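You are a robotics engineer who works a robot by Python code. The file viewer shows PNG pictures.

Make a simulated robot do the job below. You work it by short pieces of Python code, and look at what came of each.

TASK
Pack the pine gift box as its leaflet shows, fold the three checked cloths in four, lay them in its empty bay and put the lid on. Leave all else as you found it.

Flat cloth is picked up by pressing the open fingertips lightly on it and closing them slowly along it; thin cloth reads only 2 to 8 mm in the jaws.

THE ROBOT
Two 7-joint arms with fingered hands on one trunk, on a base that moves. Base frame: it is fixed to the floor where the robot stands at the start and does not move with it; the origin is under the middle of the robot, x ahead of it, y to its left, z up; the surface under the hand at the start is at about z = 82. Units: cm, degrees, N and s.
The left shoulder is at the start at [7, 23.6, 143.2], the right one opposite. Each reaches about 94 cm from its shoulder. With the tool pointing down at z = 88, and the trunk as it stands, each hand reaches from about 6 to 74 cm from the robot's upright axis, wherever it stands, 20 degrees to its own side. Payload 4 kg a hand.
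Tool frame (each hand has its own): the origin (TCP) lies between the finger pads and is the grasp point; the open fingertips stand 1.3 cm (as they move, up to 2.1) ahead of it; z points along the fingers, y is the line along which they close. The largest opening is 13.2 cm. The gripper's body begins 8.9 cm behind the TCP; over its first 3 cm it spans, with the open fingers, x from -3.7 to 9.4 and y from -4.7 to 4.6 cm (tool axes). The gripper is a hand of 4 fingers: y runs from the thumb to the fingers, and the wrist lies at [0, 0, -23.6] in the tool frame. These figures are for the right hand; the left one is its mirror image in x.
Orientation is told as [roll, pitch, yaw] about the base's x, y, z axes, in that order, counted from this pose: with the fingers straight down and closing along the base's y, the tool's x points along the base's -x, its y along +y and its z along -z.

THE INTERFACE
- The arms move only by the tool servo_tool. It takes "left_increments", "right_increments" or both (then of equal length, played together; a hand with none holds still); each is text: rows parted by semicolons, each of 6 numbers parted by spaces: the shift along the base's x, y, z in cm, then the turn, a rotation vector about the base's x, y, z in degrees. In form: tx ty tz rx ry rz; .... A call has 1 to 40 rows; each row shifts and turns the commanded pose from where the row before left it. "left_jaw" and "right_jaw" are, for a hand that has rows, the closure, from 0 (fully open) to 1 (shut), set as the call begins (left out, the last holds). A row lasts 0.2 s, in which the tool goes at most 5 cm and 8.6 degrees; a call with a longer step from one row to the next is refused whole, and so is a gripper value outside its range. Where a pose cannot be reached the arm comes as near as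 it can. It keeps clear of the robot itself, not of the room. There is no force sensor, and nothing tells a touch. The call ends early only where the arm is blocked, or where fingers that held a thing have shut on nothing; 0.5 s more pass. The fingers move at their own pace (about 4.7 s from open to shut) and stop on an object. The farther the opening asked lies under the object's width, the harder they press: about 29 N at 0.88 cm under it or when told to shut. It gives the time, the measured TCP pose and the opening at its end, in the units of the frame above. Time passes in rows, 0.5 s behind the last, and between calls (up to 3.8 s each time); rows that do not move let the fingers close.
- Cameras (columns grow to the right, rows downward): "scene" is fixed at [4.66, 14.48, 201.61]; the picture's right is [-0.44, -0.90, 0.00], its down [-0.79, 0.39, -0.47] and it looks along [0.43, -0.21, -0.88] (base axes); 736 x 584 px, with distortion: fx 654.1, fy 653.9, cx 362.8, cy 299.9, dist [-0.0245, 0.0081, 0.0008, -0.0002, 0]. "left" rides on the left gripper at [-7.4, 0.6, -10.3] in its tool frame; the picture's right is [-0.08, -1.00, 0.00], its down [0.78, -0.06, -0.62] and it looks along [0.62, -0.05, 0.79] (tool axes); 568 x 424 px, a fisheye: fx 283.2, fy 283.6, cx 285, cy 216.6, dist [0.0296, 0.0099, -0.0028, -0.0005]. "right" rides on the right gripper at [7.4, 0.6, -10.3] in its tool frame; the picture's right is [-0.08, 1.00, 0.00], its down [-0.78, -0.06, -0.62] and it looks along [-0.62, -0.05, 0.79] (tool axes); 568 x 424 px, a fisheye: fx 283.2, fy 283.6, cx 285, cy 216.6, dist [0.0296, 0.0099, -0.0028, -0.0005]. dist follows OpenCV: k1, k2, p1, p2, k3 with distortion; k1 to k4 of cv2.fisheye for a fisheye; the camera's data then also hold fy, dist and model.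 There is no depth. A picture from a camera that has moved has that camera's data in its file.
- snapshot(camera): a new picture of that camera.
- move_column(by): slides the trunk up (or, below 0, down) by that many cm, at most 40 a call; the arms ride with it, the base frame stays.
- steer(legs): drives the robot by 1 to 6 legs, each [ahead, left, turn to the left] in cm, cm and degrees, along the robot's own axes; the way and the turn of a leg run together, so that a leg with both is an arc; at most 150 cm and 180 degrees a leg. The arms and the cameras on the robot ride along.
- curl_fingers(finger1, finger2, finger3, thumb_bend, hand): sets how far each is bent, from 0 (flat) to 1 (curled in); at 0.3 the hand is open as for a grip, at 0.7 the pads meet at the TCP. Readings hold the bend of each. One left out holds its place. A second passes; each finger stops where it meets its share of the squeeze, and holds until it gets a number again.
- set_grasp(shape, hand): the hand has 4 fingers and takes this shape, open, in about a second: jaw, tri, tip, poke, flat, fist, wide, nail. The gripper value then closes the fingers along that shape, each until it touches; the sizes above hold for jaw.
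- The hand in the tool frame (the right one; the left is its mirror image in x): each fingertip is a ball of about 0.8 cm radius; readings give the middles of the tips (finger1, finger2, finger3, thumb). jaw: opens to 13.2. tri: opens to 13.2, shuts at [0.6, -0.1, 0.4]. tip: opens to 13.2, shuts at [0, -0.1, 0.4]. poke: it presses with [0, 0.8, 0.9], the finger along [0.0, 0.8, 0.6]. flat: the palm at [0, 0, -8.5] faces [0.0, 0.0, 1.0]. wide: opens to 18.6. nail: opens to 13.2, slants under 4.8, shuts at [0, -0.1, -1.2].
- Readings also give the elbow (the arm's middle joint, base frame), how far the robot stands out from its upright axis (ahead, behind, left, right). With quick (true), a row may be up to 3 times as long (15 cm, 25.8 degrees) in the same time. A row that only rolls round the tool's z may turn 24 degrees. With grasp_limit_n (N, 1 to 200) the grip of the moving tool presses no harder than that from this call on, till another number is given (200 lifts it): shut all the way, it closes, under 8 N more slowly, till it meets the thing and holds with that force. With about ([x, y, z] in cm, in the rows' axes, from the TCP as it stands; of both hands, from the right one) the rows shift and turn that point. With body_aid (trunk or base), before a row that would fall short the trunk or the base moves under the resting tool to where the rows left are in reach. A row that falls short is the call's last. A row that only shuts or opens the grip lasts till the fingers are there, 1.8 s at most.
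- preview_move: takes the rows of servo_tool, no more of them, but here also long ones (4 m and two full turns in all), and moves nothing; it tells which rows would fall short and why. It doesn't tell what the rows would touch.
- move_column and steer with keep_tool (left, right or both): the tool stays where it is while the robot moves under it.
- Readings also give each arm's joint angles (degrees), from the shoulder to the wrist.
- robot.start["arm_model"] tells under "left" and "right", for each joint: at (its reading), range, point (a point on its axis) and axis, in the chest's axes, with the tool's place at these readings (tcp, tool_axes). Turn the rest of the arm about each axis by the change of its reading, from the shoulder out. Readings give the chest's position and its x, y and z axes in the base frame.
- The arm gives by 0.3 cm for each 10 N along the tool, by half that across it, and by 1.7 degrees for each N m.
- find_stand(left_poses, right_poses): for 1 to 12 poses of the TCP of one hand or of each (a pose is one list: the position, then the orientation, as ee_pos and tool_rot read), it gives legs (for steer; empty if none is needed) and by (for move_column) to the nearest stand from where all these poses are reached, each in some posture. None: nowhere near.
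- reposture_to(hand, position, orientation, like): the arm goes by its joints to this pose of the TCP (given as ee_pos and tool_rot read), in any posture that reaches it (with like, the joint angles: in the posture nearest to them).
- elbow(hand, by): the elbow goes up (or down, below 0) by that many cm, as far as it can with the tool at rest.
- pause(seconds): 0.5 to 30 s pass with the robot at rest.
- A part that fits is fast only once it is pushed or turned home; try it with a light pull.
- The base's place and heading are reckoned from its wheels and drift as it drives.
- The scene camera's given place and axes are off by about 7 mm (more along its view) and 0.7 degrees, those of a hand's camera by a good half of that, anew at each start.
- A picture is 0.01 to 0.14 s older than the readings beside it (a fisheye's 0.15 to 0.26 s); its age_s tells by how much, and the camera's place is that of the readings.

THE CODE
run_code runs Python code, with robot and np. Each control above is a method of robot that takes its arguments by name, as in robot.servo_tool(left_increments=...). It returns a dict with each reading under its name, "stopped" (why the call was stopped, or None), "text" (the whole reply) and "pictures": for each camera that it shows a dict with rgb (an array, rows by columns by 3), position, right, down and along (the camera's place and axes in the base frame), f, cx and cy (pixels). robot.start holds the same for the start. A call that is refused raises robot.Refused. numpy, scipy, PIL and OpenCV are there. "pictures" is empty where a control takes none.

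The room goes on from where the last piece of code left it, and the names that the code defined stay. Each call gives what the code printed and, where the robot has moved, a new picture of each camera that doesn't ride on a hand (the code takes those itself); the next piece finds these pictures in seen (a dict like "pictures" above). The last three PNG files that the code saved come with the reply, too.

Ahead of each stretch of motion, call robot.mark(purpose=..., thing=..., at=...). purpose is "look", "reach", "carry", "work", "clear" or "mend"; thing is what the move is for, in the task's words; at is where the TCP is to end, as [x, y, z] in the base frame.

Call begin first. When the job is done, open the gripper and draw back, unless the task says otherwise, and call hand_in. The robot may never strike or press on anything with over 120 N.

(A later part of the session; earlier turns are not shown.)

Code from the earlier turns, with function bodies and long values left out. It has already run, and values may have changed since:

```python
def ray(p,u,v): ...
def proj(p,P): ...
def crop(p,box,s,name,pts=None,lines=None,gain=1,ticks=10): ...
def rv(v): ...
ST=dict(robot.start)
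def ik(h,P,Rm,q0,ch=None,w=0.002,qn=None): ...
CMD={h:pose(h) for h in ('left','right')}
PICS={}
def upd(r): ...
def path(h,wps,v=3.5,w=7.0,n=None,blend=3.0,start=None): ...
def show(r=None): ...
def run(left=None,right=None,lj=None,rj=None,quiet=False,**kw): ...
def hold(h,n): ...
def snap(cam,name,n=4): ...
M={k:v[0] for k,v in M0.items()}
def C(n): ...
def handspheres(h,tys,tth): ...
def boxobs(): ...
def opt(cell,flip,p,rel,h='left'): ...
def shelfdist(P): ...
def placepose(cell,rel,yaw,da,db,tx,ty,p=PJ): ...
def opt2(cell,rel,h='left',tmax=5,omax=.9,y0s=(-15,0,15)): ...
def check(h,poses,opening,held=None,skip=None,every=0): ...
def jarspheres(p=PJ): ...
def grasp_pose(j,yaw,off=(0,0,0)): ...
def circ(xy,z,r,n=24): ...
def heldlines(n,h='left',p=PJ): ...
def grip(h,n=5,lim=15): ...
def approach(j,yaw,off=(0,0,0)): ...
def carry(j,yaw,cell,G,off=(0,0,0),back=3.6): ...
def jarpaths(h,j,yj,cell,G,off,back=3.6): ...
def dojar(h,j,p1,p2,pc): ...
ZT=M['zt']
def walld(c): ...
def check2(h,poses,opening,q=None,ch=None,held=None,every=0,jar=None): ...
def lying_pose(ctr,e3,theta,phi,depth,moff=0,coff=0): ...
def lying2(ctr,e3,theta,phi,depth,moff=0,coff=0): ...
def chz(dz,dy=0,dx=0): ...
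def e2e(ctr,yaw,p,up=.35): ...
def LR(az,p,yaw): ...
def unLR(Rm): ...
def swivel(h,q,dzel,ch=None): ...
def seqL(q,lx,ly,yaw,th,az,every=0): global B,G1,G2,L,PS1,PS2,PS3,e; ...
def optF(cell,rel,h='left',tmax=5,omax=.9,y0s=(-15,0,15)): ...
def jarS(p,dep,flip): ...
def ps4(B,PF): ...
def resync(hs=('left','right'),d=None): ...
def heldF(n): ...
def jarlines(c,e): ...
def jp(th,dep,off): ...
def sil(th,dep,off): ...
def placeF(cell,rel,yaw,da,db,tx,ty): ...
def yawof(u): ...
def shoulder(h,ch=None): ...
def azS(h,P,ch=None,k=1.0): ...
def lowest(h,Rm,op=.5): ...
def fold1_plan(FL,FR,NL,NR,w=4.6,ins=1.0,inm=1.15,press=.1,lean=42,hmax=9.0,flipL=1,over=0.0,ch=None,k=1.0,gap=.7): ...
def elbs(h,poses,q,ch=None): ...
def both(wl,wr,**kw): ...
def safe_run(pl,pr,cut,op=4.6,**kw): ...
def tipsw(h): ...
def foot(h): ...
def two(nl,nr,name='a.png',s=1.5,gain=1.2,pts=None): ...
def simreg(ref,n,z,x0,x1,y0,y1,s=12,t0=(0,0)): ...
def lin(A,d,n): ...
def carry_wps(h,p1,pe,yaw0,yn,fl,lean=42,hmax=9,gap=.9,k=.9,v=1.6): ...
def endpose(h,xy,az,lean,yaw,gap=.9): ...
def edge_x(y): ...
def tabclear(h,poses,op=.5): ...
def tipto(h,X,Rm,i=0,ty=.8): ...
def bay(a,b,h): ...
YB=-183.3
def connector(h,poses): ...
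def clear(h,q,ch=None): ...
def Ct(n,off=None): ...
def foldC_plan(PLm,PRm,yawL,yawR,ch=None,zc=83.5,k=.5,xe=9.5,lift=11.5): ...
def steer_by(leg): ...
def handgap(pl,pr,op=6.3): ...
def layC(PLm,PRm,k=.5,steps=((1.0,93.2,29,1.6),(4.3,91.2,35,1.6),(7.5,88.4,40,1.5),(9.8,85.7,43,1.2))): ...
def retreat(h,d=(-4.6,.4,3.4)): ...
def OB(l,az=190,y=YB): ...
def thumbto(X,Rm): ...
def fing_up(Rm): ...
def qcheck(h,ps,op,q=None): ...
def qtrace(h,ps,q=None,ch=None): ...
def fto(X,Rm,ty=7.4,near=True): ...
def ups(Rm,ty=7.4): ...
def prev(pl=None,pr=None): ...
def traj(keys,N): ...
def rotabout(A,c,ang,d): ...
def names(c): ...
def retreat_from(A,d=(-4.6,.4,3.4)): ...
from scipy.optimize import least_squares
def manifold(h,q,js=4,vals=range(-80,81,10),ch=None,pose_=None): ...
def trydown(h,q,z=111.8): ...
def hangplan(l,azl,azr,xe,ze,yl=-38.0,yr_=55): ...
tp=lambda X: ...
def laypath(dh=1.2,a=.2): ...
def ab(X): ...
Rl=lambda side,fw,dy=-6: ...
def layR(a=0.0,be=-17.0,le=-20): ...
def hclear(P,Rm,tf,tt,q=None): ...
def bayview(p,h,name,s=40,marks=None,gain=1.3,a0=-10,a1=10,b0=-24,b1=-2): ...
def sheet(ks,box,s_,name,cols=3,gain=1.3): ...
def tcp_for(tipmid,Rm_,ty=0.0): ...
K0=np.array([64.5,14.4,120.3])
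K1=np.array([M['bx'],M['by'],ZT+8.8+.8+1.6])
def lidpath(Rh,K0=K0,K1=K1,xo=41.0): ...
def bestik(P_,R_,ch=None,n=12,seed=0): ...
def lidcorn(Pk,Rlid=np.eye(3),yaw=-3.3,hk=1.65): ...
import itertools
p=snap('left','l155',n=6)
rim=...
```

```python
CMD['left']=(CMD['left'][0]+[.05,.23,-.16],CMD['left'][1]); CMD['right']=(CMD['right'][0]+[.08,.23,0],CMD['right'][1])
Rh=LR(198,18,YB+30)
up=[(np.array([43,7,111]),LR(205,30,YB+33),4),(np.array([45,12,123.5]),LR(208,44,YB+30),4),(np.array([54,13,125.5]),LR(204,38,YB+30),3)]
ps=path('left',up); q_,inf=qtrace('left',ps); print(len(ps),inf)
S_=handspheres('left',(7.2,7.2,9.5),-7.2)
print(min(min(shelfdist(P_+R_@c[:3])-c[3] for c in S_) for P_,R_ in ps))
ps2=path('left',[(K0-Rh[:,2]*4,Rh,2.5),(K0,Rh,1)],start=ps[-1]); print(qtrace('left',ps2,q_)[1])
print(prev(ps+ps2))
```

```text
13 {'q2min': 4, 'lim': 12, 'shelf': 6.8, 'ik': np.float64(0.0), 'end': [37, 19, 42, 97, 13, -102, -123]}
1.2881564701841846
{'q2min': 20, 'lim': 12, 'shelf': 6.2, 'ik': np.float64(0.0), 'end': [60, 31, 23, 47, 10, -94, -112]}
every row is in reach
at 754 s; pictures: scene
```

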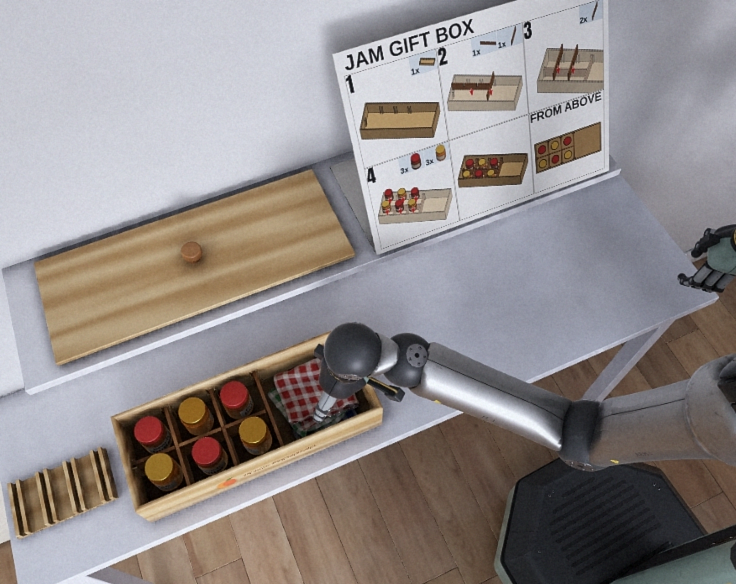

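```python
up=[(np.array([42.5,7,111]),LR(205,30,YB+33),4),(np.array([43.5,11.5,123.5]),LR(208,44,YB+30),4),(np.array([49,12.5,125.5]),LR(206,43,YB+30),3)]
ps=path('left',up); q_,inf=qtrace('left',ps); print(len(ps),inf,min(min(shelfdist(P_+R_@c[:3])-c[3] for c in S_) for P_,R_ in ps))
assert inf['lim']>=9
run(left=ps,lj=.5,grasp_limit_n=200)
p=snap('left','l156',n=8); s=snap('scene','s156',n=8)
crop(p,(0,0,568,424),2.2,'a.png',gain=1.1,ticks=20); print(p['position'],ST['left_fingertips'])
```

```text
12 {'q2min': 4, 'lim': 12, 'shelf': 6.9, 'ik': np.float64(0.0), 'end': [33, 14, 49, 109, 13, -102, -129]} 2.4213478679962863
left [ 48.93  12.68 125.33] [0.7, 42.8, -152.6] open 6.67 err [-0.07  0.18 -0.17] 0.5 q [32.7, 13.9, 49.4, 109.9, 12.2, -102.9, -128.5] elb [24.71, -18.89, 118.3]
right [ 36.07 -73.75  92.09] [-13.5, -9.3, 51.0] open 3.98 err [-0.02  0.17  0.13] 0.3 q [-17.4, 6.8, 1.7, 121.0, -61.8, -84.1, -76.1] elb [-2.3, -80.88, 111.29]
t 757.9 base [-1.79, -52.98, 0.1] chest [-1.67, -52.99, 145.07] stopped None
[ 38.16   6.47 127.88] [[-2.25, 4.07, 0.43], [0.01, 4.1, 0.48], [2.31, 9.78, -0.86], [0.0, -4.32, 0.37]]
at 758 s; pictures: scene, a.png
```

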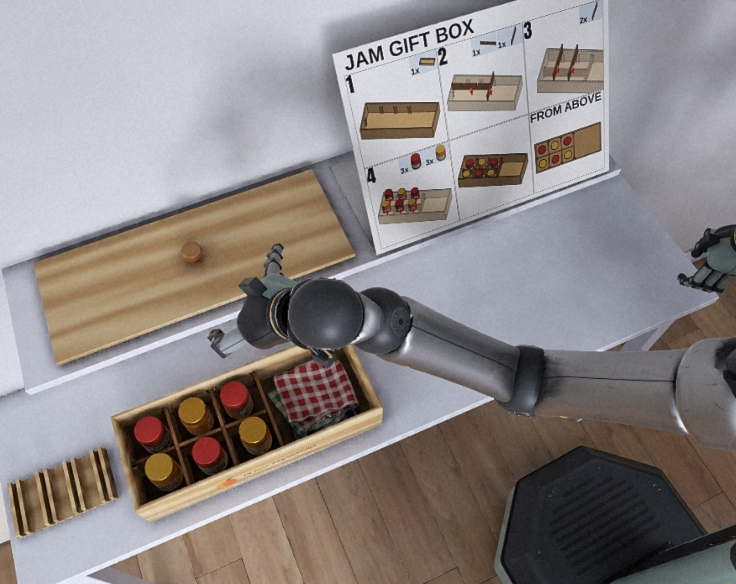

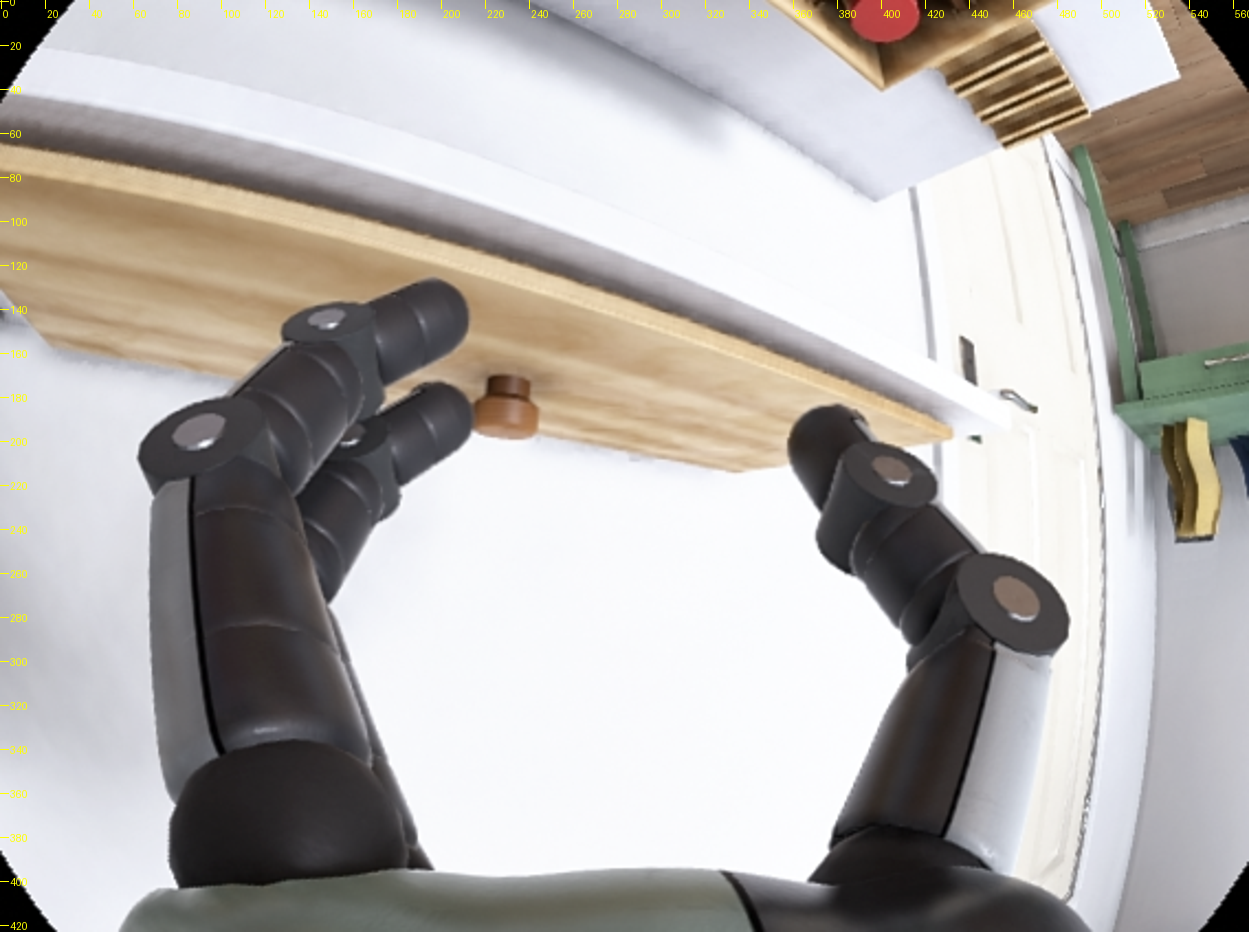

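```python
p=PICS['l156']
crop(p,(205,160,260,210),16,'a.png',ticks=5)
crop(p,(310,150,450,225),8,'b.png',ticks=10)
crop(p,(0,30,170,180),7,'c.png',ticks=10)
```

```text
at 758 s; pictures: a.png, b.png, c.png
```

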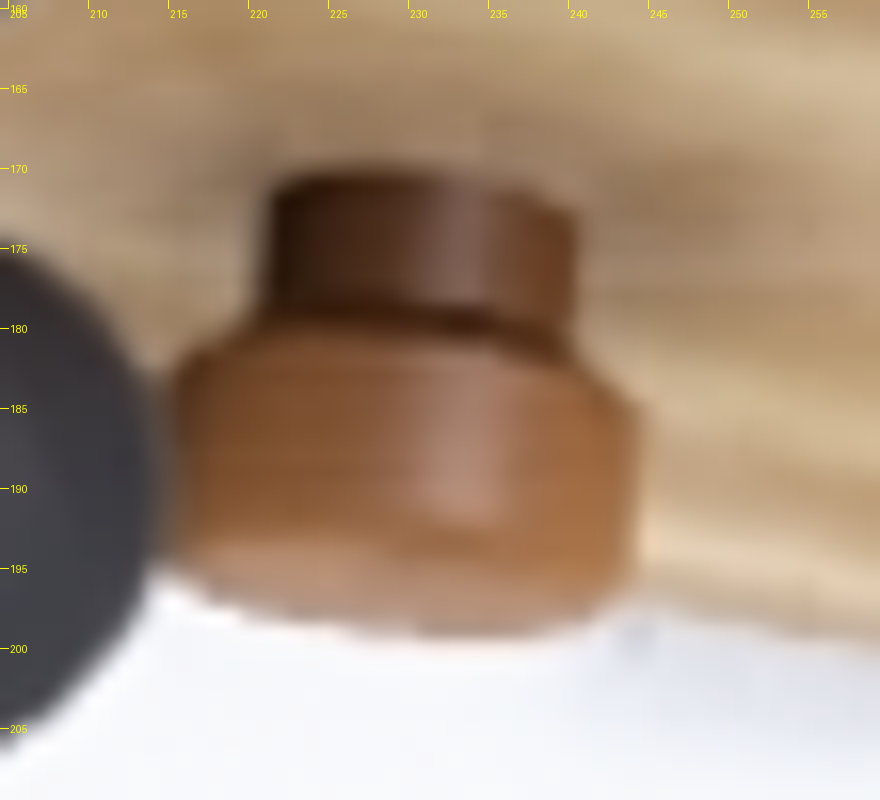

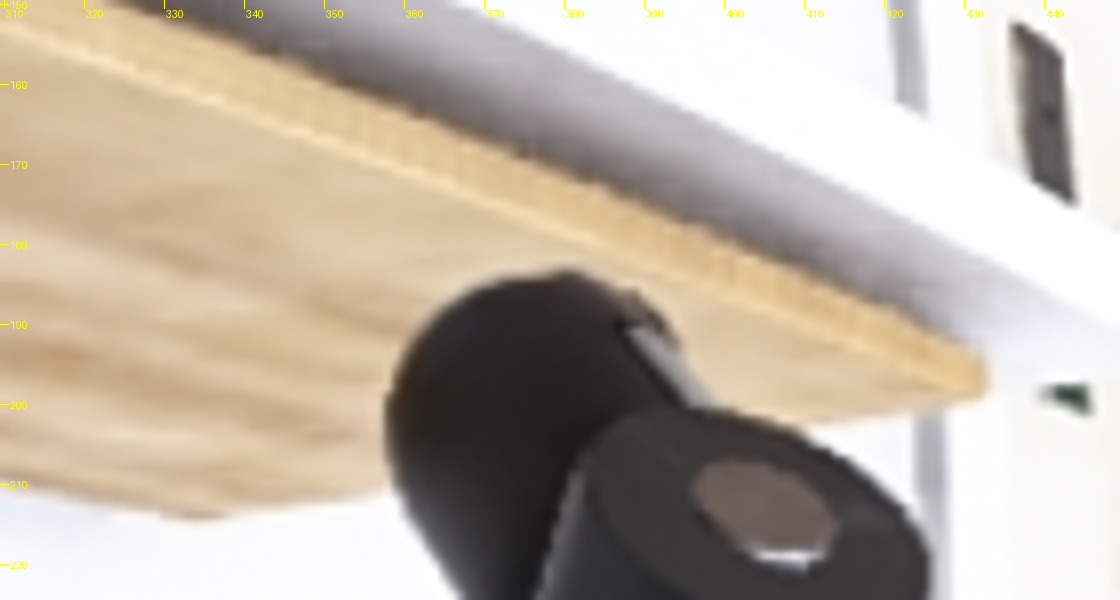

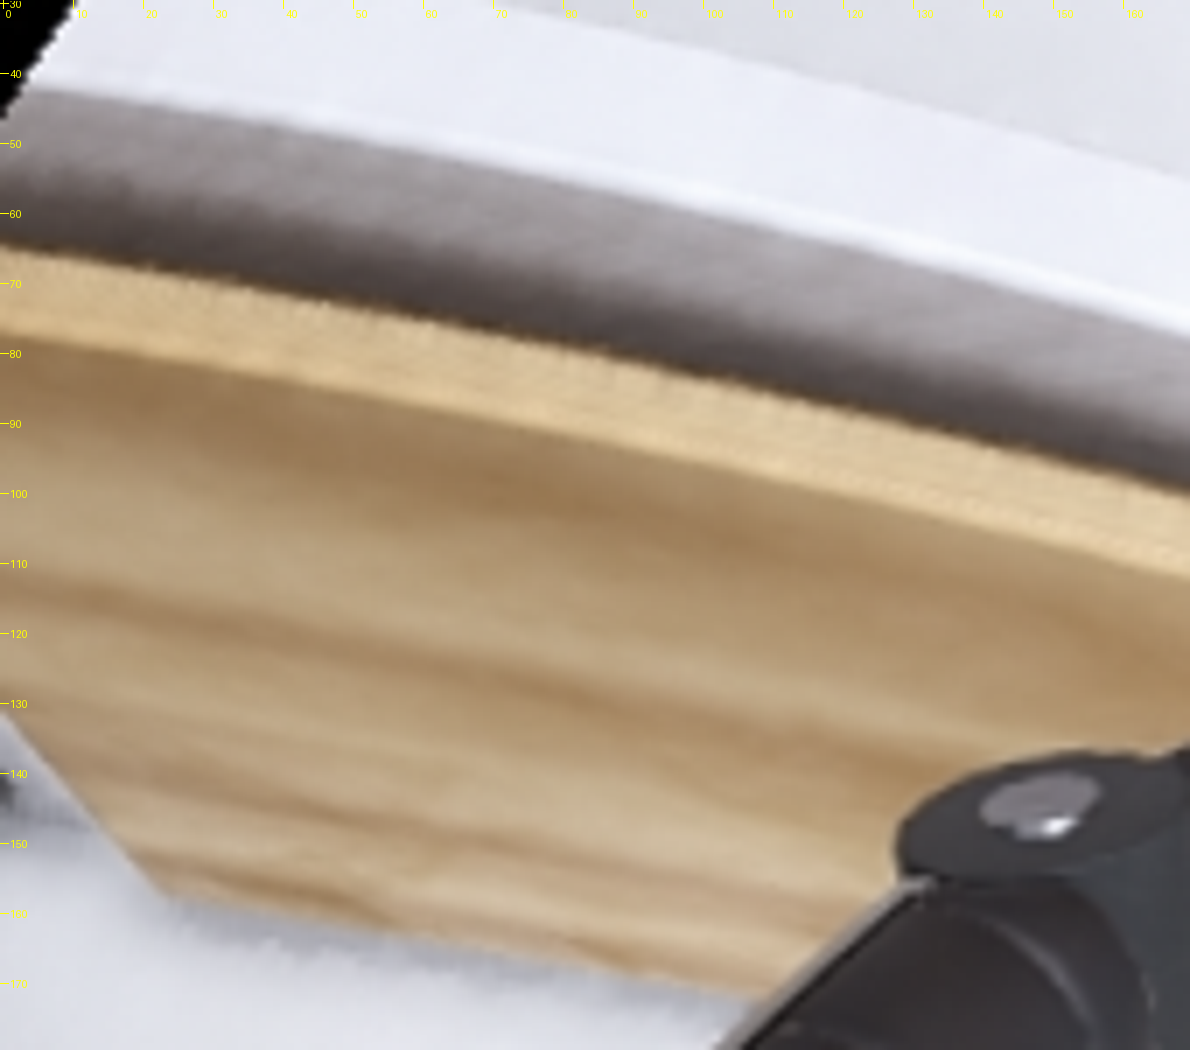

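```python
LW,LLn=17.96,44.94
def lidP(x,a_,b_,z_): # x=(cx,cy,ztop,yaw,rx,ry)
    return np.array(x[:3])+rv([x[4],x[5],0])@rv([0,0,x[3]])@[a_,b_,z_]
EDG={'F':((-1,-1),(-1,1)),'B':((1,-1),(1,1)),'R':((-1,-1),(1,-1)),'L':((-1,1),(1,1))}
def edgeres(p,x,e,uv,z_=0,W_=LW,L_=LLn):
    (a1,b1),(a2,b2)=EDG[e]; A_=lidP(x,a1*W_/2,b1*L_/2,z_); B_=lidP(x,a2*W_/2,b2*L_/2,z_)
    n=np.cross(A_-p['position'],B_-p['position']); n/=np.linalg.norm(n); return float(ray(p,*uv)@n)*p['f']
obs156=[('F',(10,78.3)),('F',(60,87)),('F',(120,101)),('F',(165,111.5)),('F',(320,156.5)),('F',(350,167.7)),('F',(400,187.3)),('F',(432.3,199.3)),
('R',(0,131)),('R',(12,145.5)),('R',(22.5,157.3)),('B',(22.5,157.3)),('B',(60,164)),('B',(100,171)),('B',(312,211)),('B',(334,214.5)),('L',(334,214.5)),('L',(355,211.8)),('L',(420,201.5)),('L',(432.3,199.3))]
bot156=[(10,65.7),(60,75),(120,88.3),(165,100),(330,151.8),(380,171.5),(420,187.5)]
p=PICS['l156']
for free in (0,1):
    f=lambda v:[edgeres(p,np.r_[v[:4],v[5]*free,v[6]*free],e,uv) for e,uv in obs156]+[edgeres(p,np.r_[v[:4],v[5]*free,v[6]*free],'F',uv,-v[4]) for uv in bot156]+[.01*v[5],.01*v[6]]
    o=least_squares(f,[64.5,14.4,118.5,-3,.7,0,0]); print(o.x.round(2),np.round(o.fun,1))
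    xl=np.r_[o.x[:4],o.x[5]*free,o.x[6]*free]; c_=xl[:3]; d=np.linalg.norm(c_+[0,0,1.6]-p['position'])
    print('axis px',[proj(p,lidP(xl,0,0,h_)).round(1).tolist() for h_ in (0,1,2,2.5)],'head dia',d*np.arccos(ray(p,214.8,189)@ray(p,244.5,190.5)),'stem',d*np.arccos(ray(p,220.8,175)@ray(p,240.5,176)))
    for nm,uv,rr in (('stem base',(230.5,170.3),.95),('head bottom',(230,180.3),1.45),('head top front',(229.5,193.8),1.4),('top back',(229.5,199),-1.35)):
        dr=ray(p,*uv); D_=np.linalg.norm((c_-p['position'])[:2])-rr; print('   ',nm,round(p['position'][2]+dr[2]/np.linalg.norm(dr[:2])*D_-c_[2],2))
```

```text
[ 63.87  14.36 119.57  -3.46   0.8    0.     0.  ] [-0.4 -0.5  0.6  0.4 -0.8 -0.2  0.5 -0.3 -0.5  0.   0.2  0.4  0.6  0.6  0.6 -0.3  0.4 -0.1  0.1  0.4 -0.6 -0.2  0.2  0.6  0.1  0.3 -0.5  0.   0. ]
axis px [[228.7, 172.2], [227.5, 181.9], [226.4, 191.9], [225.9, 196.9]] head dia 2.896058171958924 stem 1.9169574592594403
    stem base 0.09
    head bottom 1.21
    head top front 2.48
    top back 2.39
[ 63.93  14.56 119.57  -3.87   0.79  -0.21  -0.19] [-0.3 -0.4  0.7  0.4 -0.7 -0.1  0.6 -0.3 -0.1  0.1  0.  -0.2  0.1  0.1  0.5 -0.3  0.3 -0.2 -0.1  0.1 -0.6 -0.2  0.2  0.6  0.   0.2 -0.6 -0.  -0. ]
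axis px [[230.3, 172.7], [229.3, 182.4], [228.2, 192.3], [227.7, 197.4]] head dia 2.907868922277134 stem 1.9247752255395385
    stem base 0.05
    head bottom 1.18
    head top front 2.45
    top back 2.36
at 758 s; pictures: none, as the robot has not moved
```

```python
KX=np.array([63.9,14.4,119.55]); GP=np.array([-.65,0,.45]); offL=np.array([.05,-.18,.15])
Pk=KX+[0,0,1.8]-Rh@GP+offL
Ppre=Pk+[-1.0,-.3,3.3]
ps=path('left',[(np.array([57,13.3,126]),LR(202,29,YB+30),3),(Ppre,Rh,2.5)]); q_,inf=qtrace('left',ps); print(len(ps),inf,Pk)
robot.mark(purpose='reach',thing='lid',at=[float(v) for v in Pk])
run(left=ps,lj=.55)
p=snap('left','l157',n=8); s=snap('scene','s157',n=8)
def ring(c,r,n=24): return [c+[r*np.cos(t),r*np.sin(t),0] for t in np.linspace(0,2*np.pi,n+1)]
def ringlines(c,r): q=ring(np.array(c),r); return list(zip(q[:-1],q[1:]))
crop(p,(200,70,370,240),6,'a.png',ticks=10,lines=ringlines(KX+[0,0,2.4],1.45)+ringlines(KX+[0,0,1.15],1.45))
crop(p,(0,0,568,424),2.2,'b.png',ticks=20,lines=[(lidP([*KX,-3.5,0,0],a1*LW/2,b1*LLn/2,0),lidP([*KX,-3.5,0,0],a2*LW/2,b2*LLn/2,0)) for (a1,b1),(a2,b2) in EDG.values()])
```

```text
9 {'q2min': 15, 'lim': 9, 'shelf': 10.8, 'ik': np.float64(0.0), 'end': [62, 32, 21, 52, 10, -101, -111]} [ 64.37  14.46 122.13]
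left [ 63.28  14.39 125.32] [2.7, 17.6, -152.5] open 5.96 err [-0.09  0.23 -0.11] 0.4 q [60.7, 32.4, 21.5, 53.5, 8.0, -102.2, -109.1] elb [31.49, -9.99, 133.6]
right [ 36.06 -73.75  92.1 ] [-13.5, -9.3, 51.0] open 3.98 err [-0.03  0.17  0.14] 0.3 q [-17.5, 6.8, 1.7, 121.1, -61.8, -84.0, -76.0] elb [-2.41, -80.91, 111.3]
t 760.0 base [-1.8, -52.98, 0.1] chest [-1.6, -52.91, 145.07] stopped None
at 760 s; pictures: scene, a.png, b.png
```

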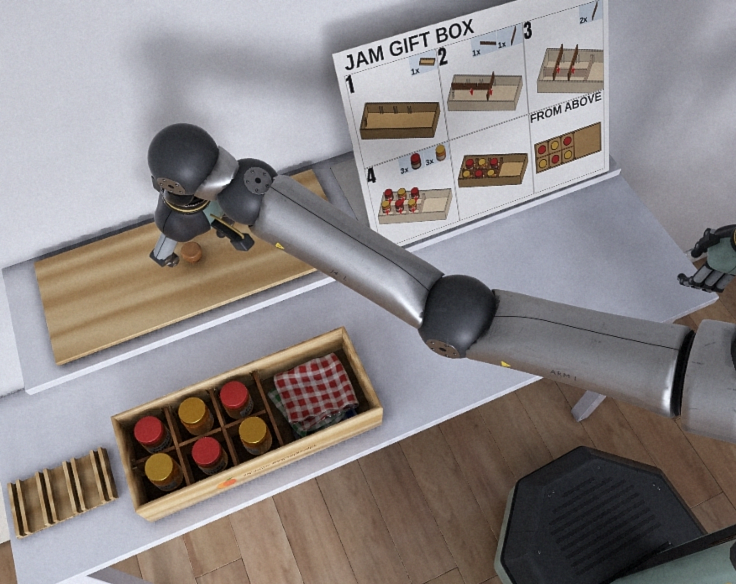

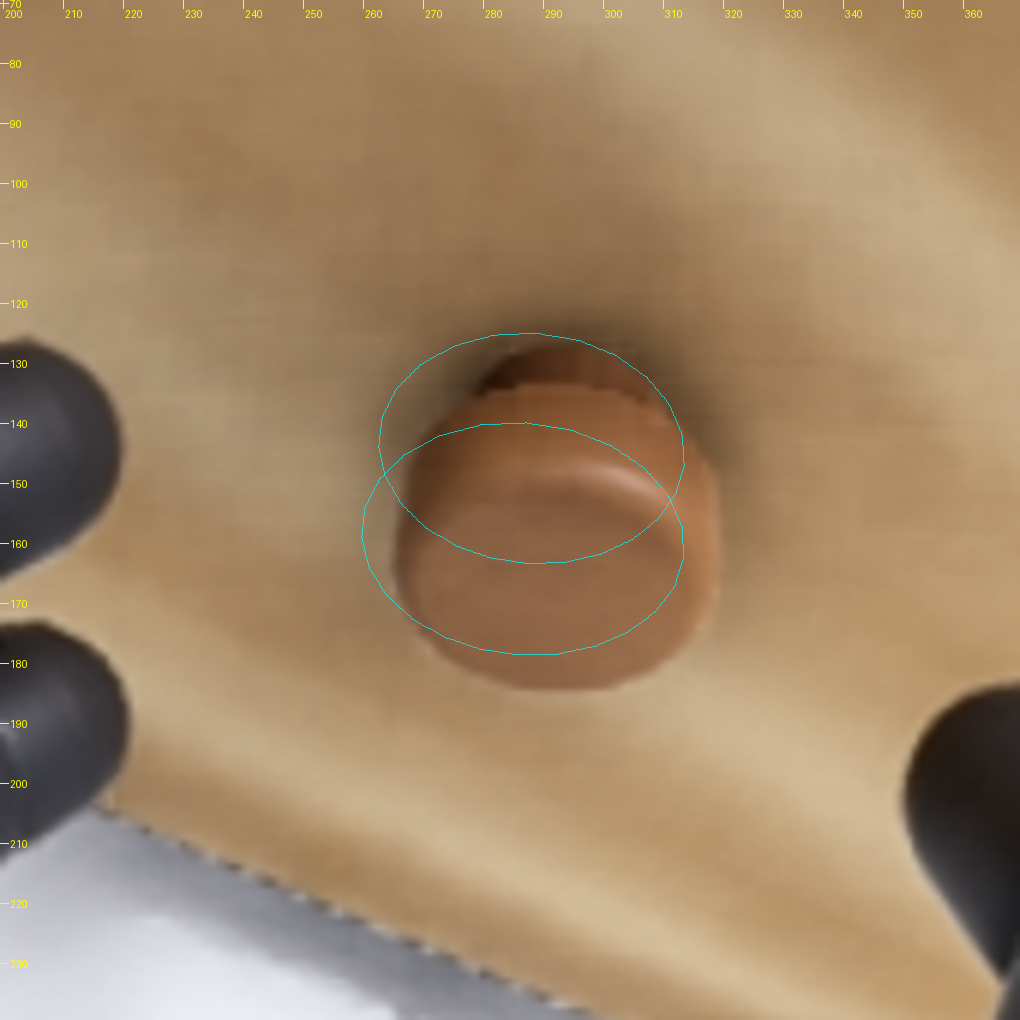

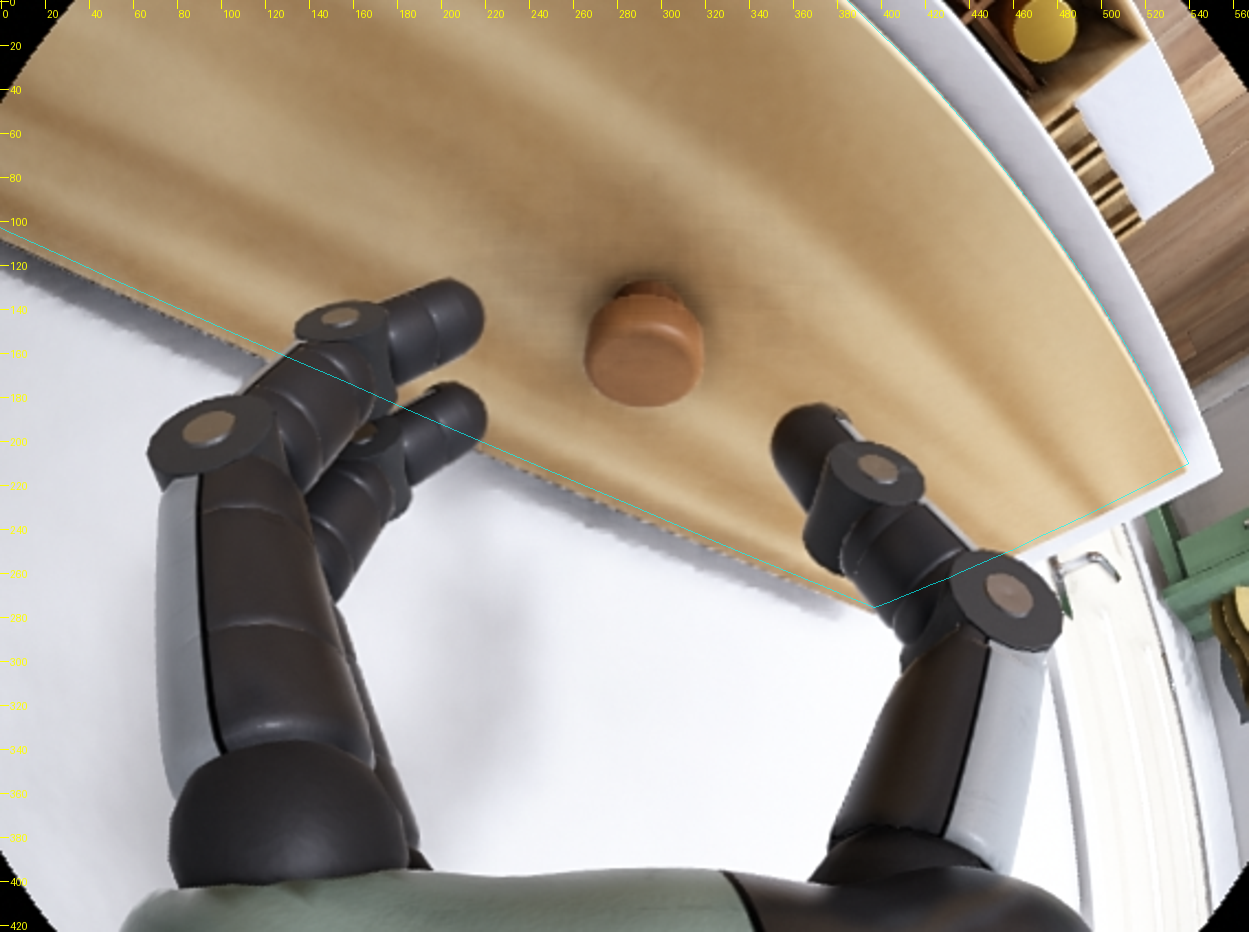

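```python
from scipy.ndimage import map_coordinates, gaussian_filter1d
def woodness(p):
    im=p['rgb'].astype(float); return (im[...,0]-im[...,2])/(im.sum(2)/3+25)*100
def findedge(p,A_,B_,inside,ts,rng=7,minc=12,img=None):
    W_=woodness(p) if img is None else img; out=[]
    for t in ts:
        X=A_+t*(B_-A_); u0=proj(p,X); u1=proj(p,X+.01*(B_-A_)); d=(u1-u0)/np.linalg.norm(u1-u0); n=np.array([-d[1],d[0]])
        if n@(proj(p,X+.05*(inside-X))-u0)>0: n=-n     # n points outward
        if not(4<u0[0]<W_.shape[1]-5 and 4<u0[1]<W_.shape[0]-5): continue
        k=np.arange(-rng,rng+.01,.25); pr=np.mean([map_coordinates(W_,[(u0[1]+k*n[1]+j*d[1]),(u0[0]+k*n[0]+j*d[0])],order=1,mode='nearest') for j in (-2,-1,0,1,2)],0)
        g=-np.gradient(gaussian_filter1d(pr,2)); i=int(np.argmax(g))
        if 6<i<len(k)-7 and pr[max(0,i-10)]-pr[min(len(k)-1,i+10)]>minc: out.append(u0+k[i]*n)
    return out
def lidedge(x,e,z_=0):
    (a1,b1),(a2,b2)=EDG[e]; return lidP(x,a1*LW/2,b1*LLn/2,z_),lidP(x,a2*LW/2,b2*LLn/2,z_)
def lidlines(x,z_=0): return [lidedge(x,e,z_) for e in EDG]
p=PICS['l157']; xl=np.r_[KX+[.3,.3,0],-3.5,0,0]
ob_=[(e,uv) for e in 'BLF' for uv in findedge(p,*lidedge(xl,e),xl[:3],np.linspace(.03,.97,40))]
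print({e:sum(o[0]==e for o in ob_) for e in 'BLFR'})
def knobres(p,x,sil):
    # sil: list of (uv) on the head's outline; distance of the ray to a rounded cylinder
    out=[]
    for uv in sil:
        d=ray(p,*uv); Rl_=rv([x[4],x[5],0]); o_=(p['position']-np.array(x[:3]))@Rl_; dl=d@Rl_
        t=np.linspace(5,25,2001); Q=o_+t[:,None]*dl; r=np.hypot(Q[:,0],Q[:,1]); e=.25
        dd=np.stack([r-(1.45-e),np.abs(Q[:,2]-1.78)-(.63-e)],1); sd=np.linalg.norm(np.maximum(dd,0),axis=1)+np.minimum(dd.max(1),0)-e
        i=sd.argmin(); out.append(sd[i]/t[i]*p['f'])
    return out
sil157=[(264.8,163),(319.6,160),(292,184.6),(271,177.5),(313,178.5),(292,133.2),(270,143),(316,146)]
for free in (0,1):
    f=lambda v:[edgeres(p,np.r_[v[:4],v[4]*free,v[5]*free],e,uv) for e,uv in ob_]+[2*r for r in knobres(p,np.r_[v[:4],v[4]*free,v[5]*free],sil157)]+[.01*v[4],.01*v[5]]
    o=least_squares(f,xl,loss='soft_l1',diff_step=1e-4,x_scale=.1); print(o.x.round(2),np.round(o.fun,1))
    if not free: xl157=np.r_[o.x[:4],0,0]
crop(p,(0,0,568,424),2.2,'b.png',ticks=20,lines=lidlines(xl157)+ringlines(xl157[:3]+[0,0,2.4],1.3),pts=list(tipsw('left')))
```

```text
{'B': 32, 'L': 24, 'F': 17, 'R': 0}
[ 64.02  14.75 119.86  -3.36   0.     0.  ] [ 0.8  0.8  0.8  0.8  0.9  0.7  0.9  0.9  0.7  1.   0.1  0.7  1.   1.   0.8  0.9  0.9  1.   1.   1.   0.6  0.6  0.7  0.5  0.8  0.8  0.6  0.6  0.4  0.4  0.5
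  0.3  1.3  1.1  1.1  1.1  1.1  1.1  1.1  1.1  1.3  1.3  1.1  1.   1.   1.   1.   1.   1.   1.   1.   1.   0.7  1.2  5.4  6.8 -0.4 -0.4 -2.  -1.8 -1.6 -1.5
 -1.3  1.  -0.9  1.1 -0.4  1.2  1.1 -0.   1.3  1.2  1.2 -1.2  4.2  0.   0.3  2.7  3.3  0.3  2.9  0.   0. ]
[ 63.84  14.68 120.02  -4.22  -0.68  -0.32] [-0.1 -0.1 -0.1 -0.1 -0.1 -0.3 -0.  -0.  -0.2  0.1 -0.8 -0.2  0.1  0.2  0.   0.1  0.2  0.2  0.3  0.4 -0.1 -0.   0.  -0.1  0.2  0.2  0.   0.1 -0.1 -0.  -0.
 -0.2  0.2  0.   0.   0.  -0.  -0.  -0.  -0.   0.2  0.2 -0.  -0.1 -0.1 -0.1 -0.1 -0.1 -0.1 -0.1 -0.1 -0.1 -0.4  0.1  4.3  5.7  3.5  3.  -0.4 -0.6 -0.7 -0.8
 -0.9  1.2 -0.9  0.9 -0.7  0.7  0.5 -0.9  0.3  0.1 -0.   0.1  1.3  0.2  1.3  1.3  1.5  0.5 -0.2 -0.  -0. ]
at 760 s; pictures: b.png
```

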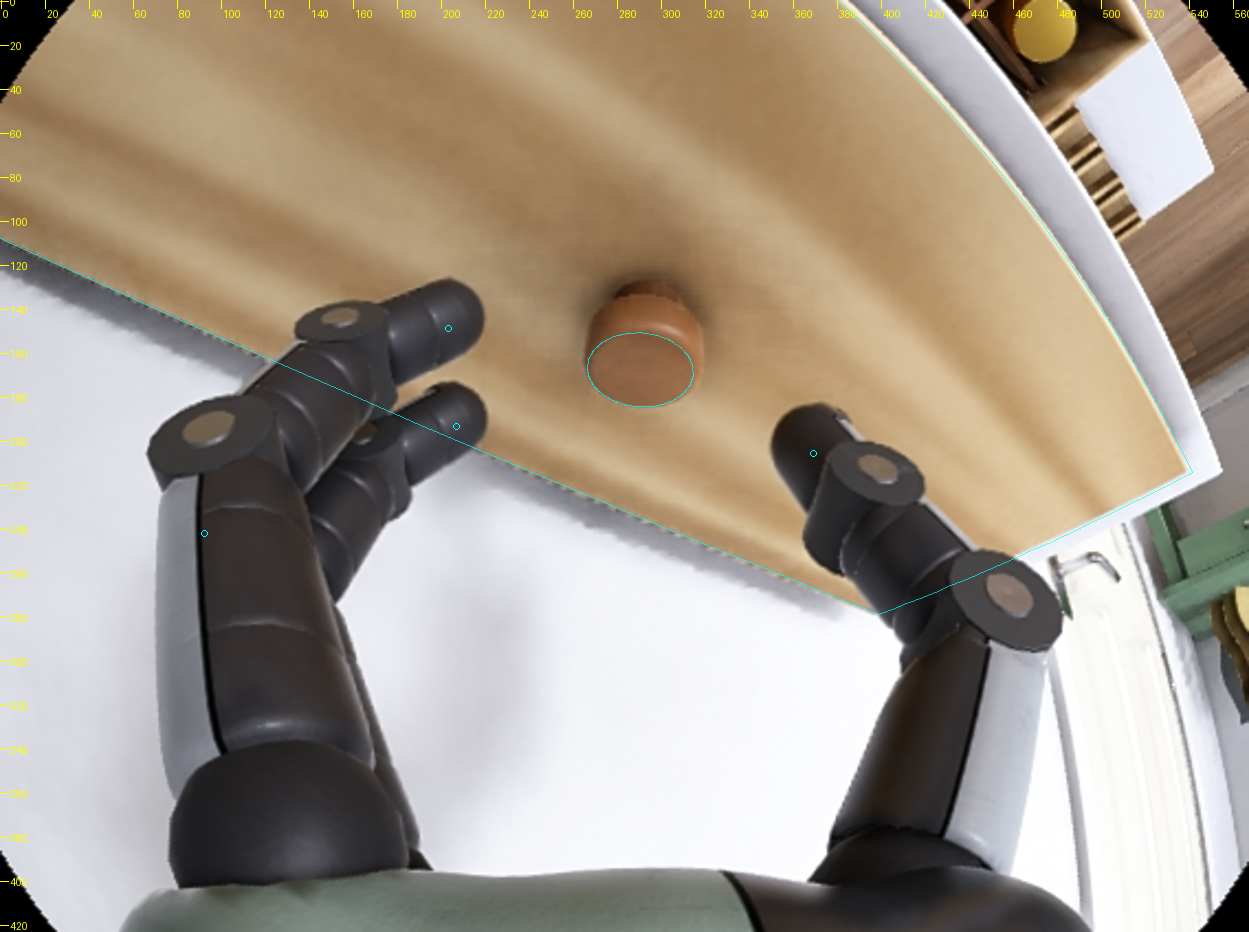

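```python
p=C('l157')
print([proj(p,t).round(1).tolist() for t in tipsw('left')])
ob2=[o_ for o_ in ob_ if o_[0]!='F']+[('F',uv) for e,uv in ob_ if e=='F' and uv[1]>120]
for free in (0,1):
    f=lambda v:[edgeres(p,np.r_[v[:4],v[4]*free,v[5]*free],e,uv,-.4*(e=='F')) for e,uv in ob2]+[2*r for r in knobres(p,np.r_[v[:4],v[4]*free,v[5]*free],sil157)]+[.01*v[4],.01*v[5]]
    o=least_squares(f,xl,loss='soft_l1',diff_step=1e-4,x_scale=.1); print(o.x.round(2),np.round(o.fun[-10:],1),np.abs(o.fun).mean())
p2=C('l156')
f=lambda v:[edgeres(p2,np.r_[v[:4],0,0],e,uv) for e,uv in obs156]+[edgeres(p2,np.r_[v[:4],0,0],'F',uv,-v[4]) for uv in bot156]
o=least_squares(f,[64.5,14.4,118.5,-3,.7]); print(o.x.round(2),np.abs(o.fun).mean())
f=lambda v:knobres(p,np.r_[v,0,0,0],sil157); o=least_squares(f,xl[:3],diff_step=1e-4); print('knob only',o.x.round(2),np.round(o.fun,1))
```

```text
[[204.4, 142.9], [207.7, 188.8], [90.8, 239.0], [373.5, 201.6]]
[ 64.36  14.82 119.95  -3.61   0.     0.  ] [-1.5  3.9 -0.9 -0.6  1.8  3.9  0.5  3.   0.   0. ] 1.071085498967481
[ 64.12  14.73 120.14  -4.51  -0.64  -0.46] [-0.2  0.4 -0.1  1.   0.7  1.   0.  -1.1 -0.  -0. ] 0.38777450317790707
[ 64.03  14.76 119.9   -3.89   0.78] 0.48389756706544146
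knob only [ 64.08  14.73 120.18] [-0.3  0.2 -0.2  0.4  0.1  0.5 -0.1 -0.5]
at 760 s; pictures: none, as the robot has not moved
```

```python
KX=np.array([64.1,14.73,120.1]); offL=np.array([.09,-.23,.11])
Pk=KX+[0,0,1.78]-Rh@GP+offL
ps=path('left',[(Pk+[-.15,0,1.3],Rh,1.2),(Pk,Rh,.8)],blend=2); print(len(ps),qtrace('left',ps)[1])
robot.mark(purpose='reach',thing='lid',at=[float(v) for v in Pk])
run(left=ps,lj=.68)
print((tipsw('left')-KX).round(2))
p=snap('left','l158',n=8); p=C('l158')
crop(p,(180,100,400,260),5,'a.png',ticks=10,lines=ringlines(KX+[0,0,2.4],1.3)+ringlines(KX+[0,0,1.3],1.45),pts=list(tipsw('left')))
s=PICS['s157']; crop(s,(95,310,400,535),4,'b.png',ticks=20)
```

```text
6 {'q2min': 32, 'lim': 14, 'shelf': 8.5, 'ik': np.float64(0.0), 'end': [62, 32, 22, 46, 7, -96, -109]}
left [ 64.61  14.94 122.51] [2.8, 17.5, -152.5] open 4.2 err [ 0.    0.2  -0.11] 0.5 q [61.7, 32.3, 21.8, 47.3, 7.2, -96.8, -108.7] elb [31.8, -10.13, 134.0]
right [ 36.07 -73.74  92.09] [-13.5, -9.3, 51.0] open 3.98 err [-0.02  0.18  0.13] 0.3 q [-17.5, 6.8, 1.7, 121.1, -61.8, -84.0, -76.0] elb [-2.41, -80.91, 111.3]
t 761.7 base [-1.79, -52.98, 0.1] chest [-1.59, -52.91, 145.07] stopped None
[[ 0.02 -3.38  1.36]
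 [ 1.97 -2.39  2.06]
 [ 6.71 -7.86  4.52]
 [-0.8   3.03  2.  ]]
at 762 s; pictures: scene, a.png, b.png
```

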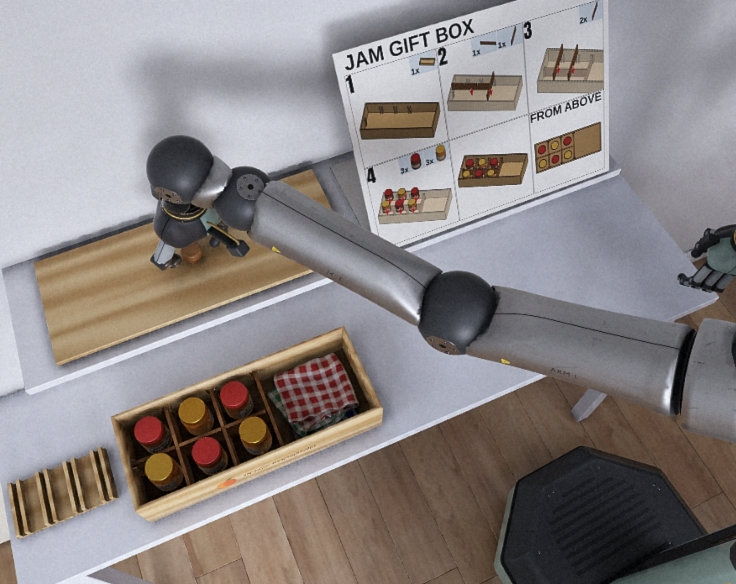

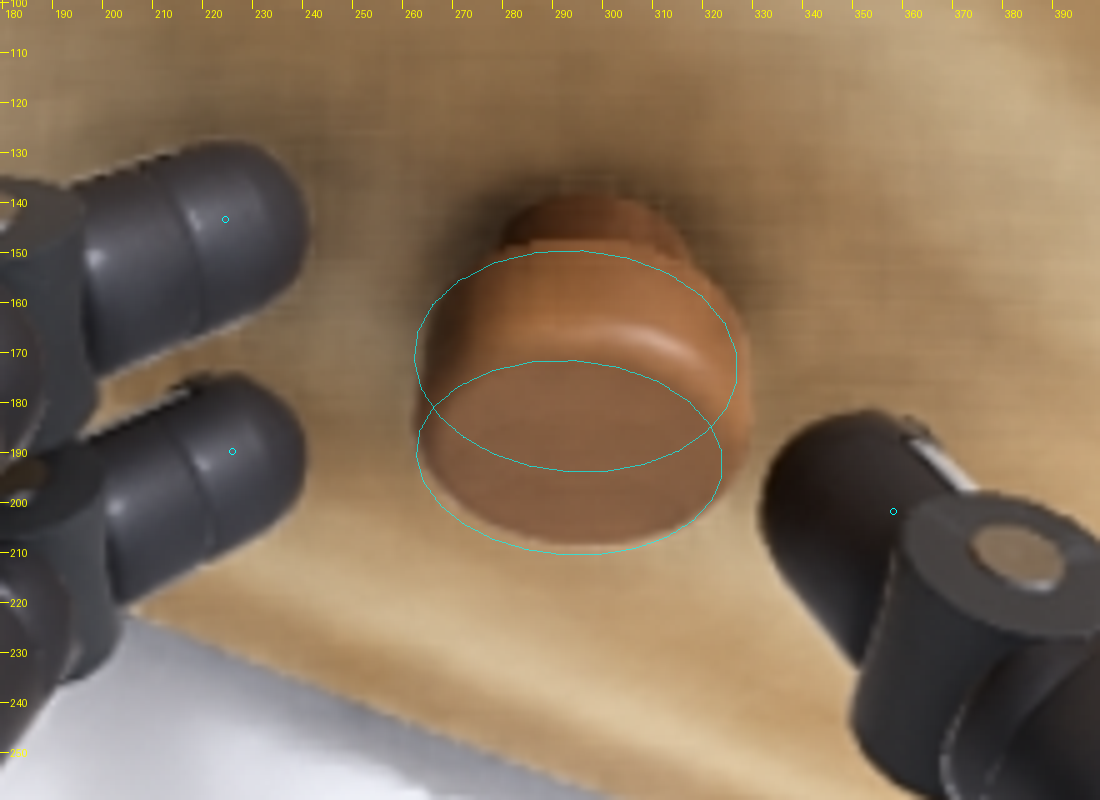

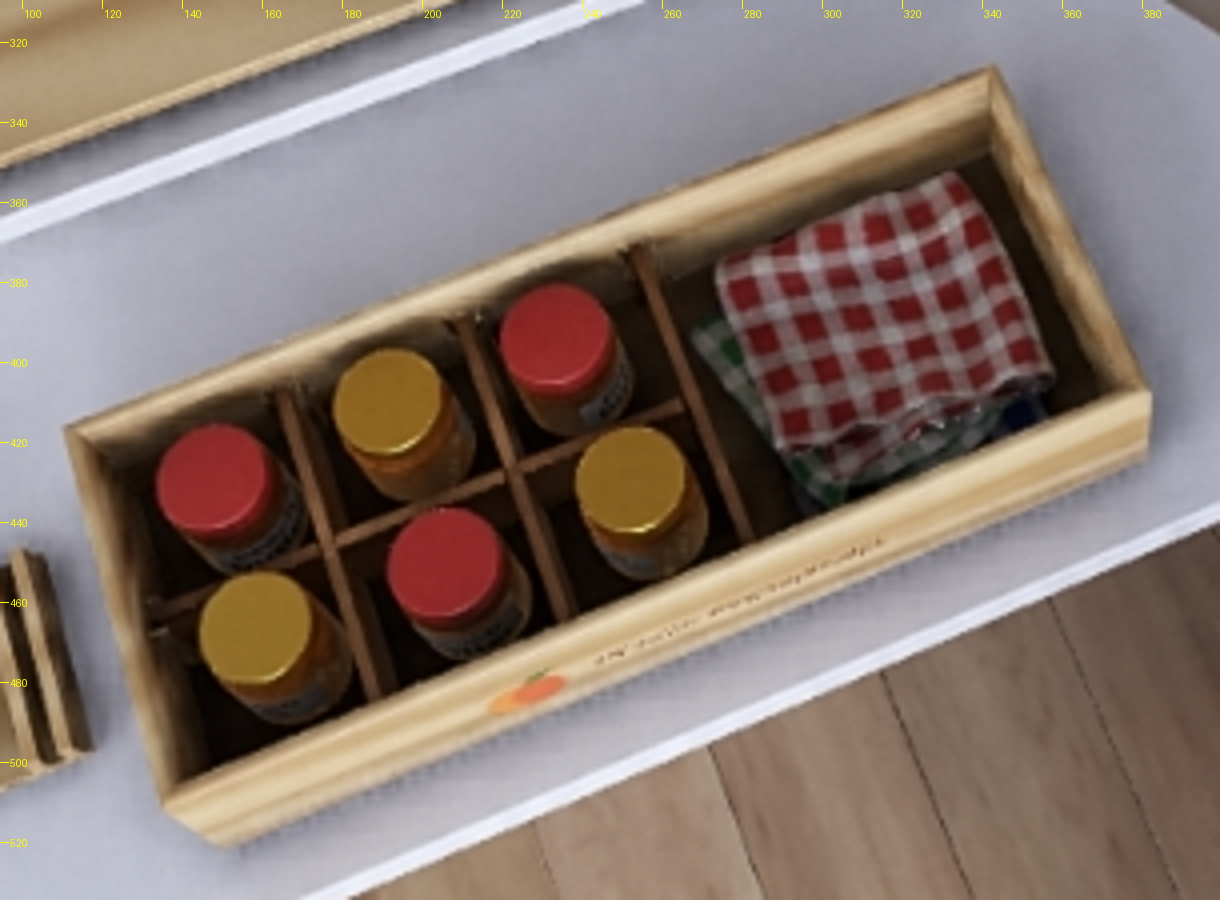

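```python
s=snap('scene','s158',n=12); s=C('s158')
xb=np.array([M['bx'],M['by'],ZT+8.8,M['byaw'],0,0])
cb={'BL':(110.3,416),'BR':(343,325.3),'FR':(382.3,406.8),'FL':(135.3,510.3)}; sg={'BL':(1,1),'BR':(1,-1),'FR':(-1,-1),'FL':(-1,1)}
o=least_squares(lambda v:np.concatenate([proj(s,lidP(np.r_[v,0,0],sg[k][0]*LW/2,sg[k][1]*LLn/2,0))-cb[k] for k in cb]),xb[:4]); print(o.x.round(2),o.fun.round(1)); xb=np.r_[o.x,0,0]
for it in range(2):
    ob_=[(e,0,uv) for e in 'BLR' for uv in findedge(s,*lidedge(xb,e),xb[:3],np.linspace(.05,.95,30),rng=4)]+[('F',-8.8,uv) for uv in findedge(s,*lidedge(xb,'F',-8.8),xb[:3],np.linspace(.05,.95,30),rng=5)]
    o=least_squares(lambda v:[edgeres(s,np.r_[v,0,0],e,uv,z_) for e,z_,uv in ob_],xb[:4],loss='soft_l1',f_scale=.3); xb=np.r_[o.x,0,0]
    print(o.x.round(2),{e:(sum(q[0]==e for q in ob_),round(float(np.mean([r for r,q in zip(o.fun,ob_) if q[0]==e])),2),round(float(np.std([r for r,q in zip(o.fun,ob_) if q[0]==e])),2)) for e in 'BLRF'})
XB=xb.copy()
crop(s,(95,310,400,535),4,'b.png',ticks=20,lines=lidlines(XB)+[lidedge(XB,'F',-8.8)])
xs=np.array([64,14.5,119.5,-3.5,0,0])
for it in range(3):
    ob_=[(e,0,uv) for e in 'BL' for uv in findedge(s,*lidedge(xs,e),xs[:3],np.linspace(.05,.95,30),rng=8 if it==0 else 4)]+[(e,0,uv) for e in 'R' for uv in findedge(s,*lidedge(xs,e),xs[:3],np.linspace(.05,.95,30),rng=8 if it==0 else 4)]+[('F',-.8,uv) for uv in findedge(s,*lidedge(xs,'F',-.8),xs[:3],np.linspace(.05,.95,30),rng=8 if it==0 else 4)]
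    o=least_squares(lambda v:[edgeres(s,np.r_[v,0,0],e,uv,z_) for e,z_,uv in ob_],xs[:4],loss='soft_l1',f_scale=.3); xs=np.r_[o.x,0,0]
print(o.x.round(2),{e:(sum(q[0]==e for q in ob_),round(float(np.median([r for r,q in zip(o.fun,ob_) if q[0]==e])),2)) for e in 'BLRF'}); XS=xs.copy()
crop(s,(20,150,380,380),3.5,'c.png',ticks=20,lines=lidlines(XS))
robot.mark(purpose='reach',thing='lid',at=[float(v) for v in Pk])
run(left=hold('left',2),lj=1.0); print(ST['left_fingertips'],ST['left_bend'])
p=snap('left','l159',n=6); crop(p,(180,100,400,260),5,'a.png',ticks=10)
```

```text
[49.57 16.77 90.62 -3.32] [ 0.4 -0.3  0.  -0.6 -0.4  0.3 -0.   0.5]
[49.27 16.79 91.1  -3.33] {'B': (30, 0.12, 0.18), 'L': (30, 0.04, 0.12), 'R': (30, -0.06, 0.17), 'F': (30, 0.19, 1.15)}
[49.25 16.79 91.11 -3.31] {'B': (30, 0.13, 0.21), 'L': (30, 0.04, 0.13), 'R': (30, -0.05, 0.17), 'F': (28, 0.03, 0.81)}
[ 63.89  14.22 119.55  -3.62] {'B': (15, 1.32), 'L': (30, 0.1), 'R': (15, -0.07), 'F': (27, -0.26)}
left [ 64.51  14.91 122.4 ] [2.9, 17.4, -152.5] open 2.05 err [-0.1   0.17 -0.22] 0.5 q [61.4, 32.2, 22.0, 47.8, 7.2, -97.1, -108.7] elb [31.72, -10.1, 133.89]
right [ 36.09 -73.72  92.09] [-13.5, -9.3, 51.0] open 3.98 err [0.   0.2  0.13] 0.3 q [-17.5, 6.8, 1.8, 121.1, -61.8, -84.0, -76.1] elb [-2.41, -80.91, 111.3]
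t 764.8 base [-1.79, -52.98, 0.1] chest [-1.56, -52.86, 145.07] stopped None
[[-2.3, 0.8, 0.45], [-0.03, 1.55, 0.43], [2.37, 7.79, 0.3], [0.04, -2.32, 0.31]] [0.7, 0.66, 0.27, 0.61]
at 765 s; pictures: scene, b.png, c.png, a.png
```

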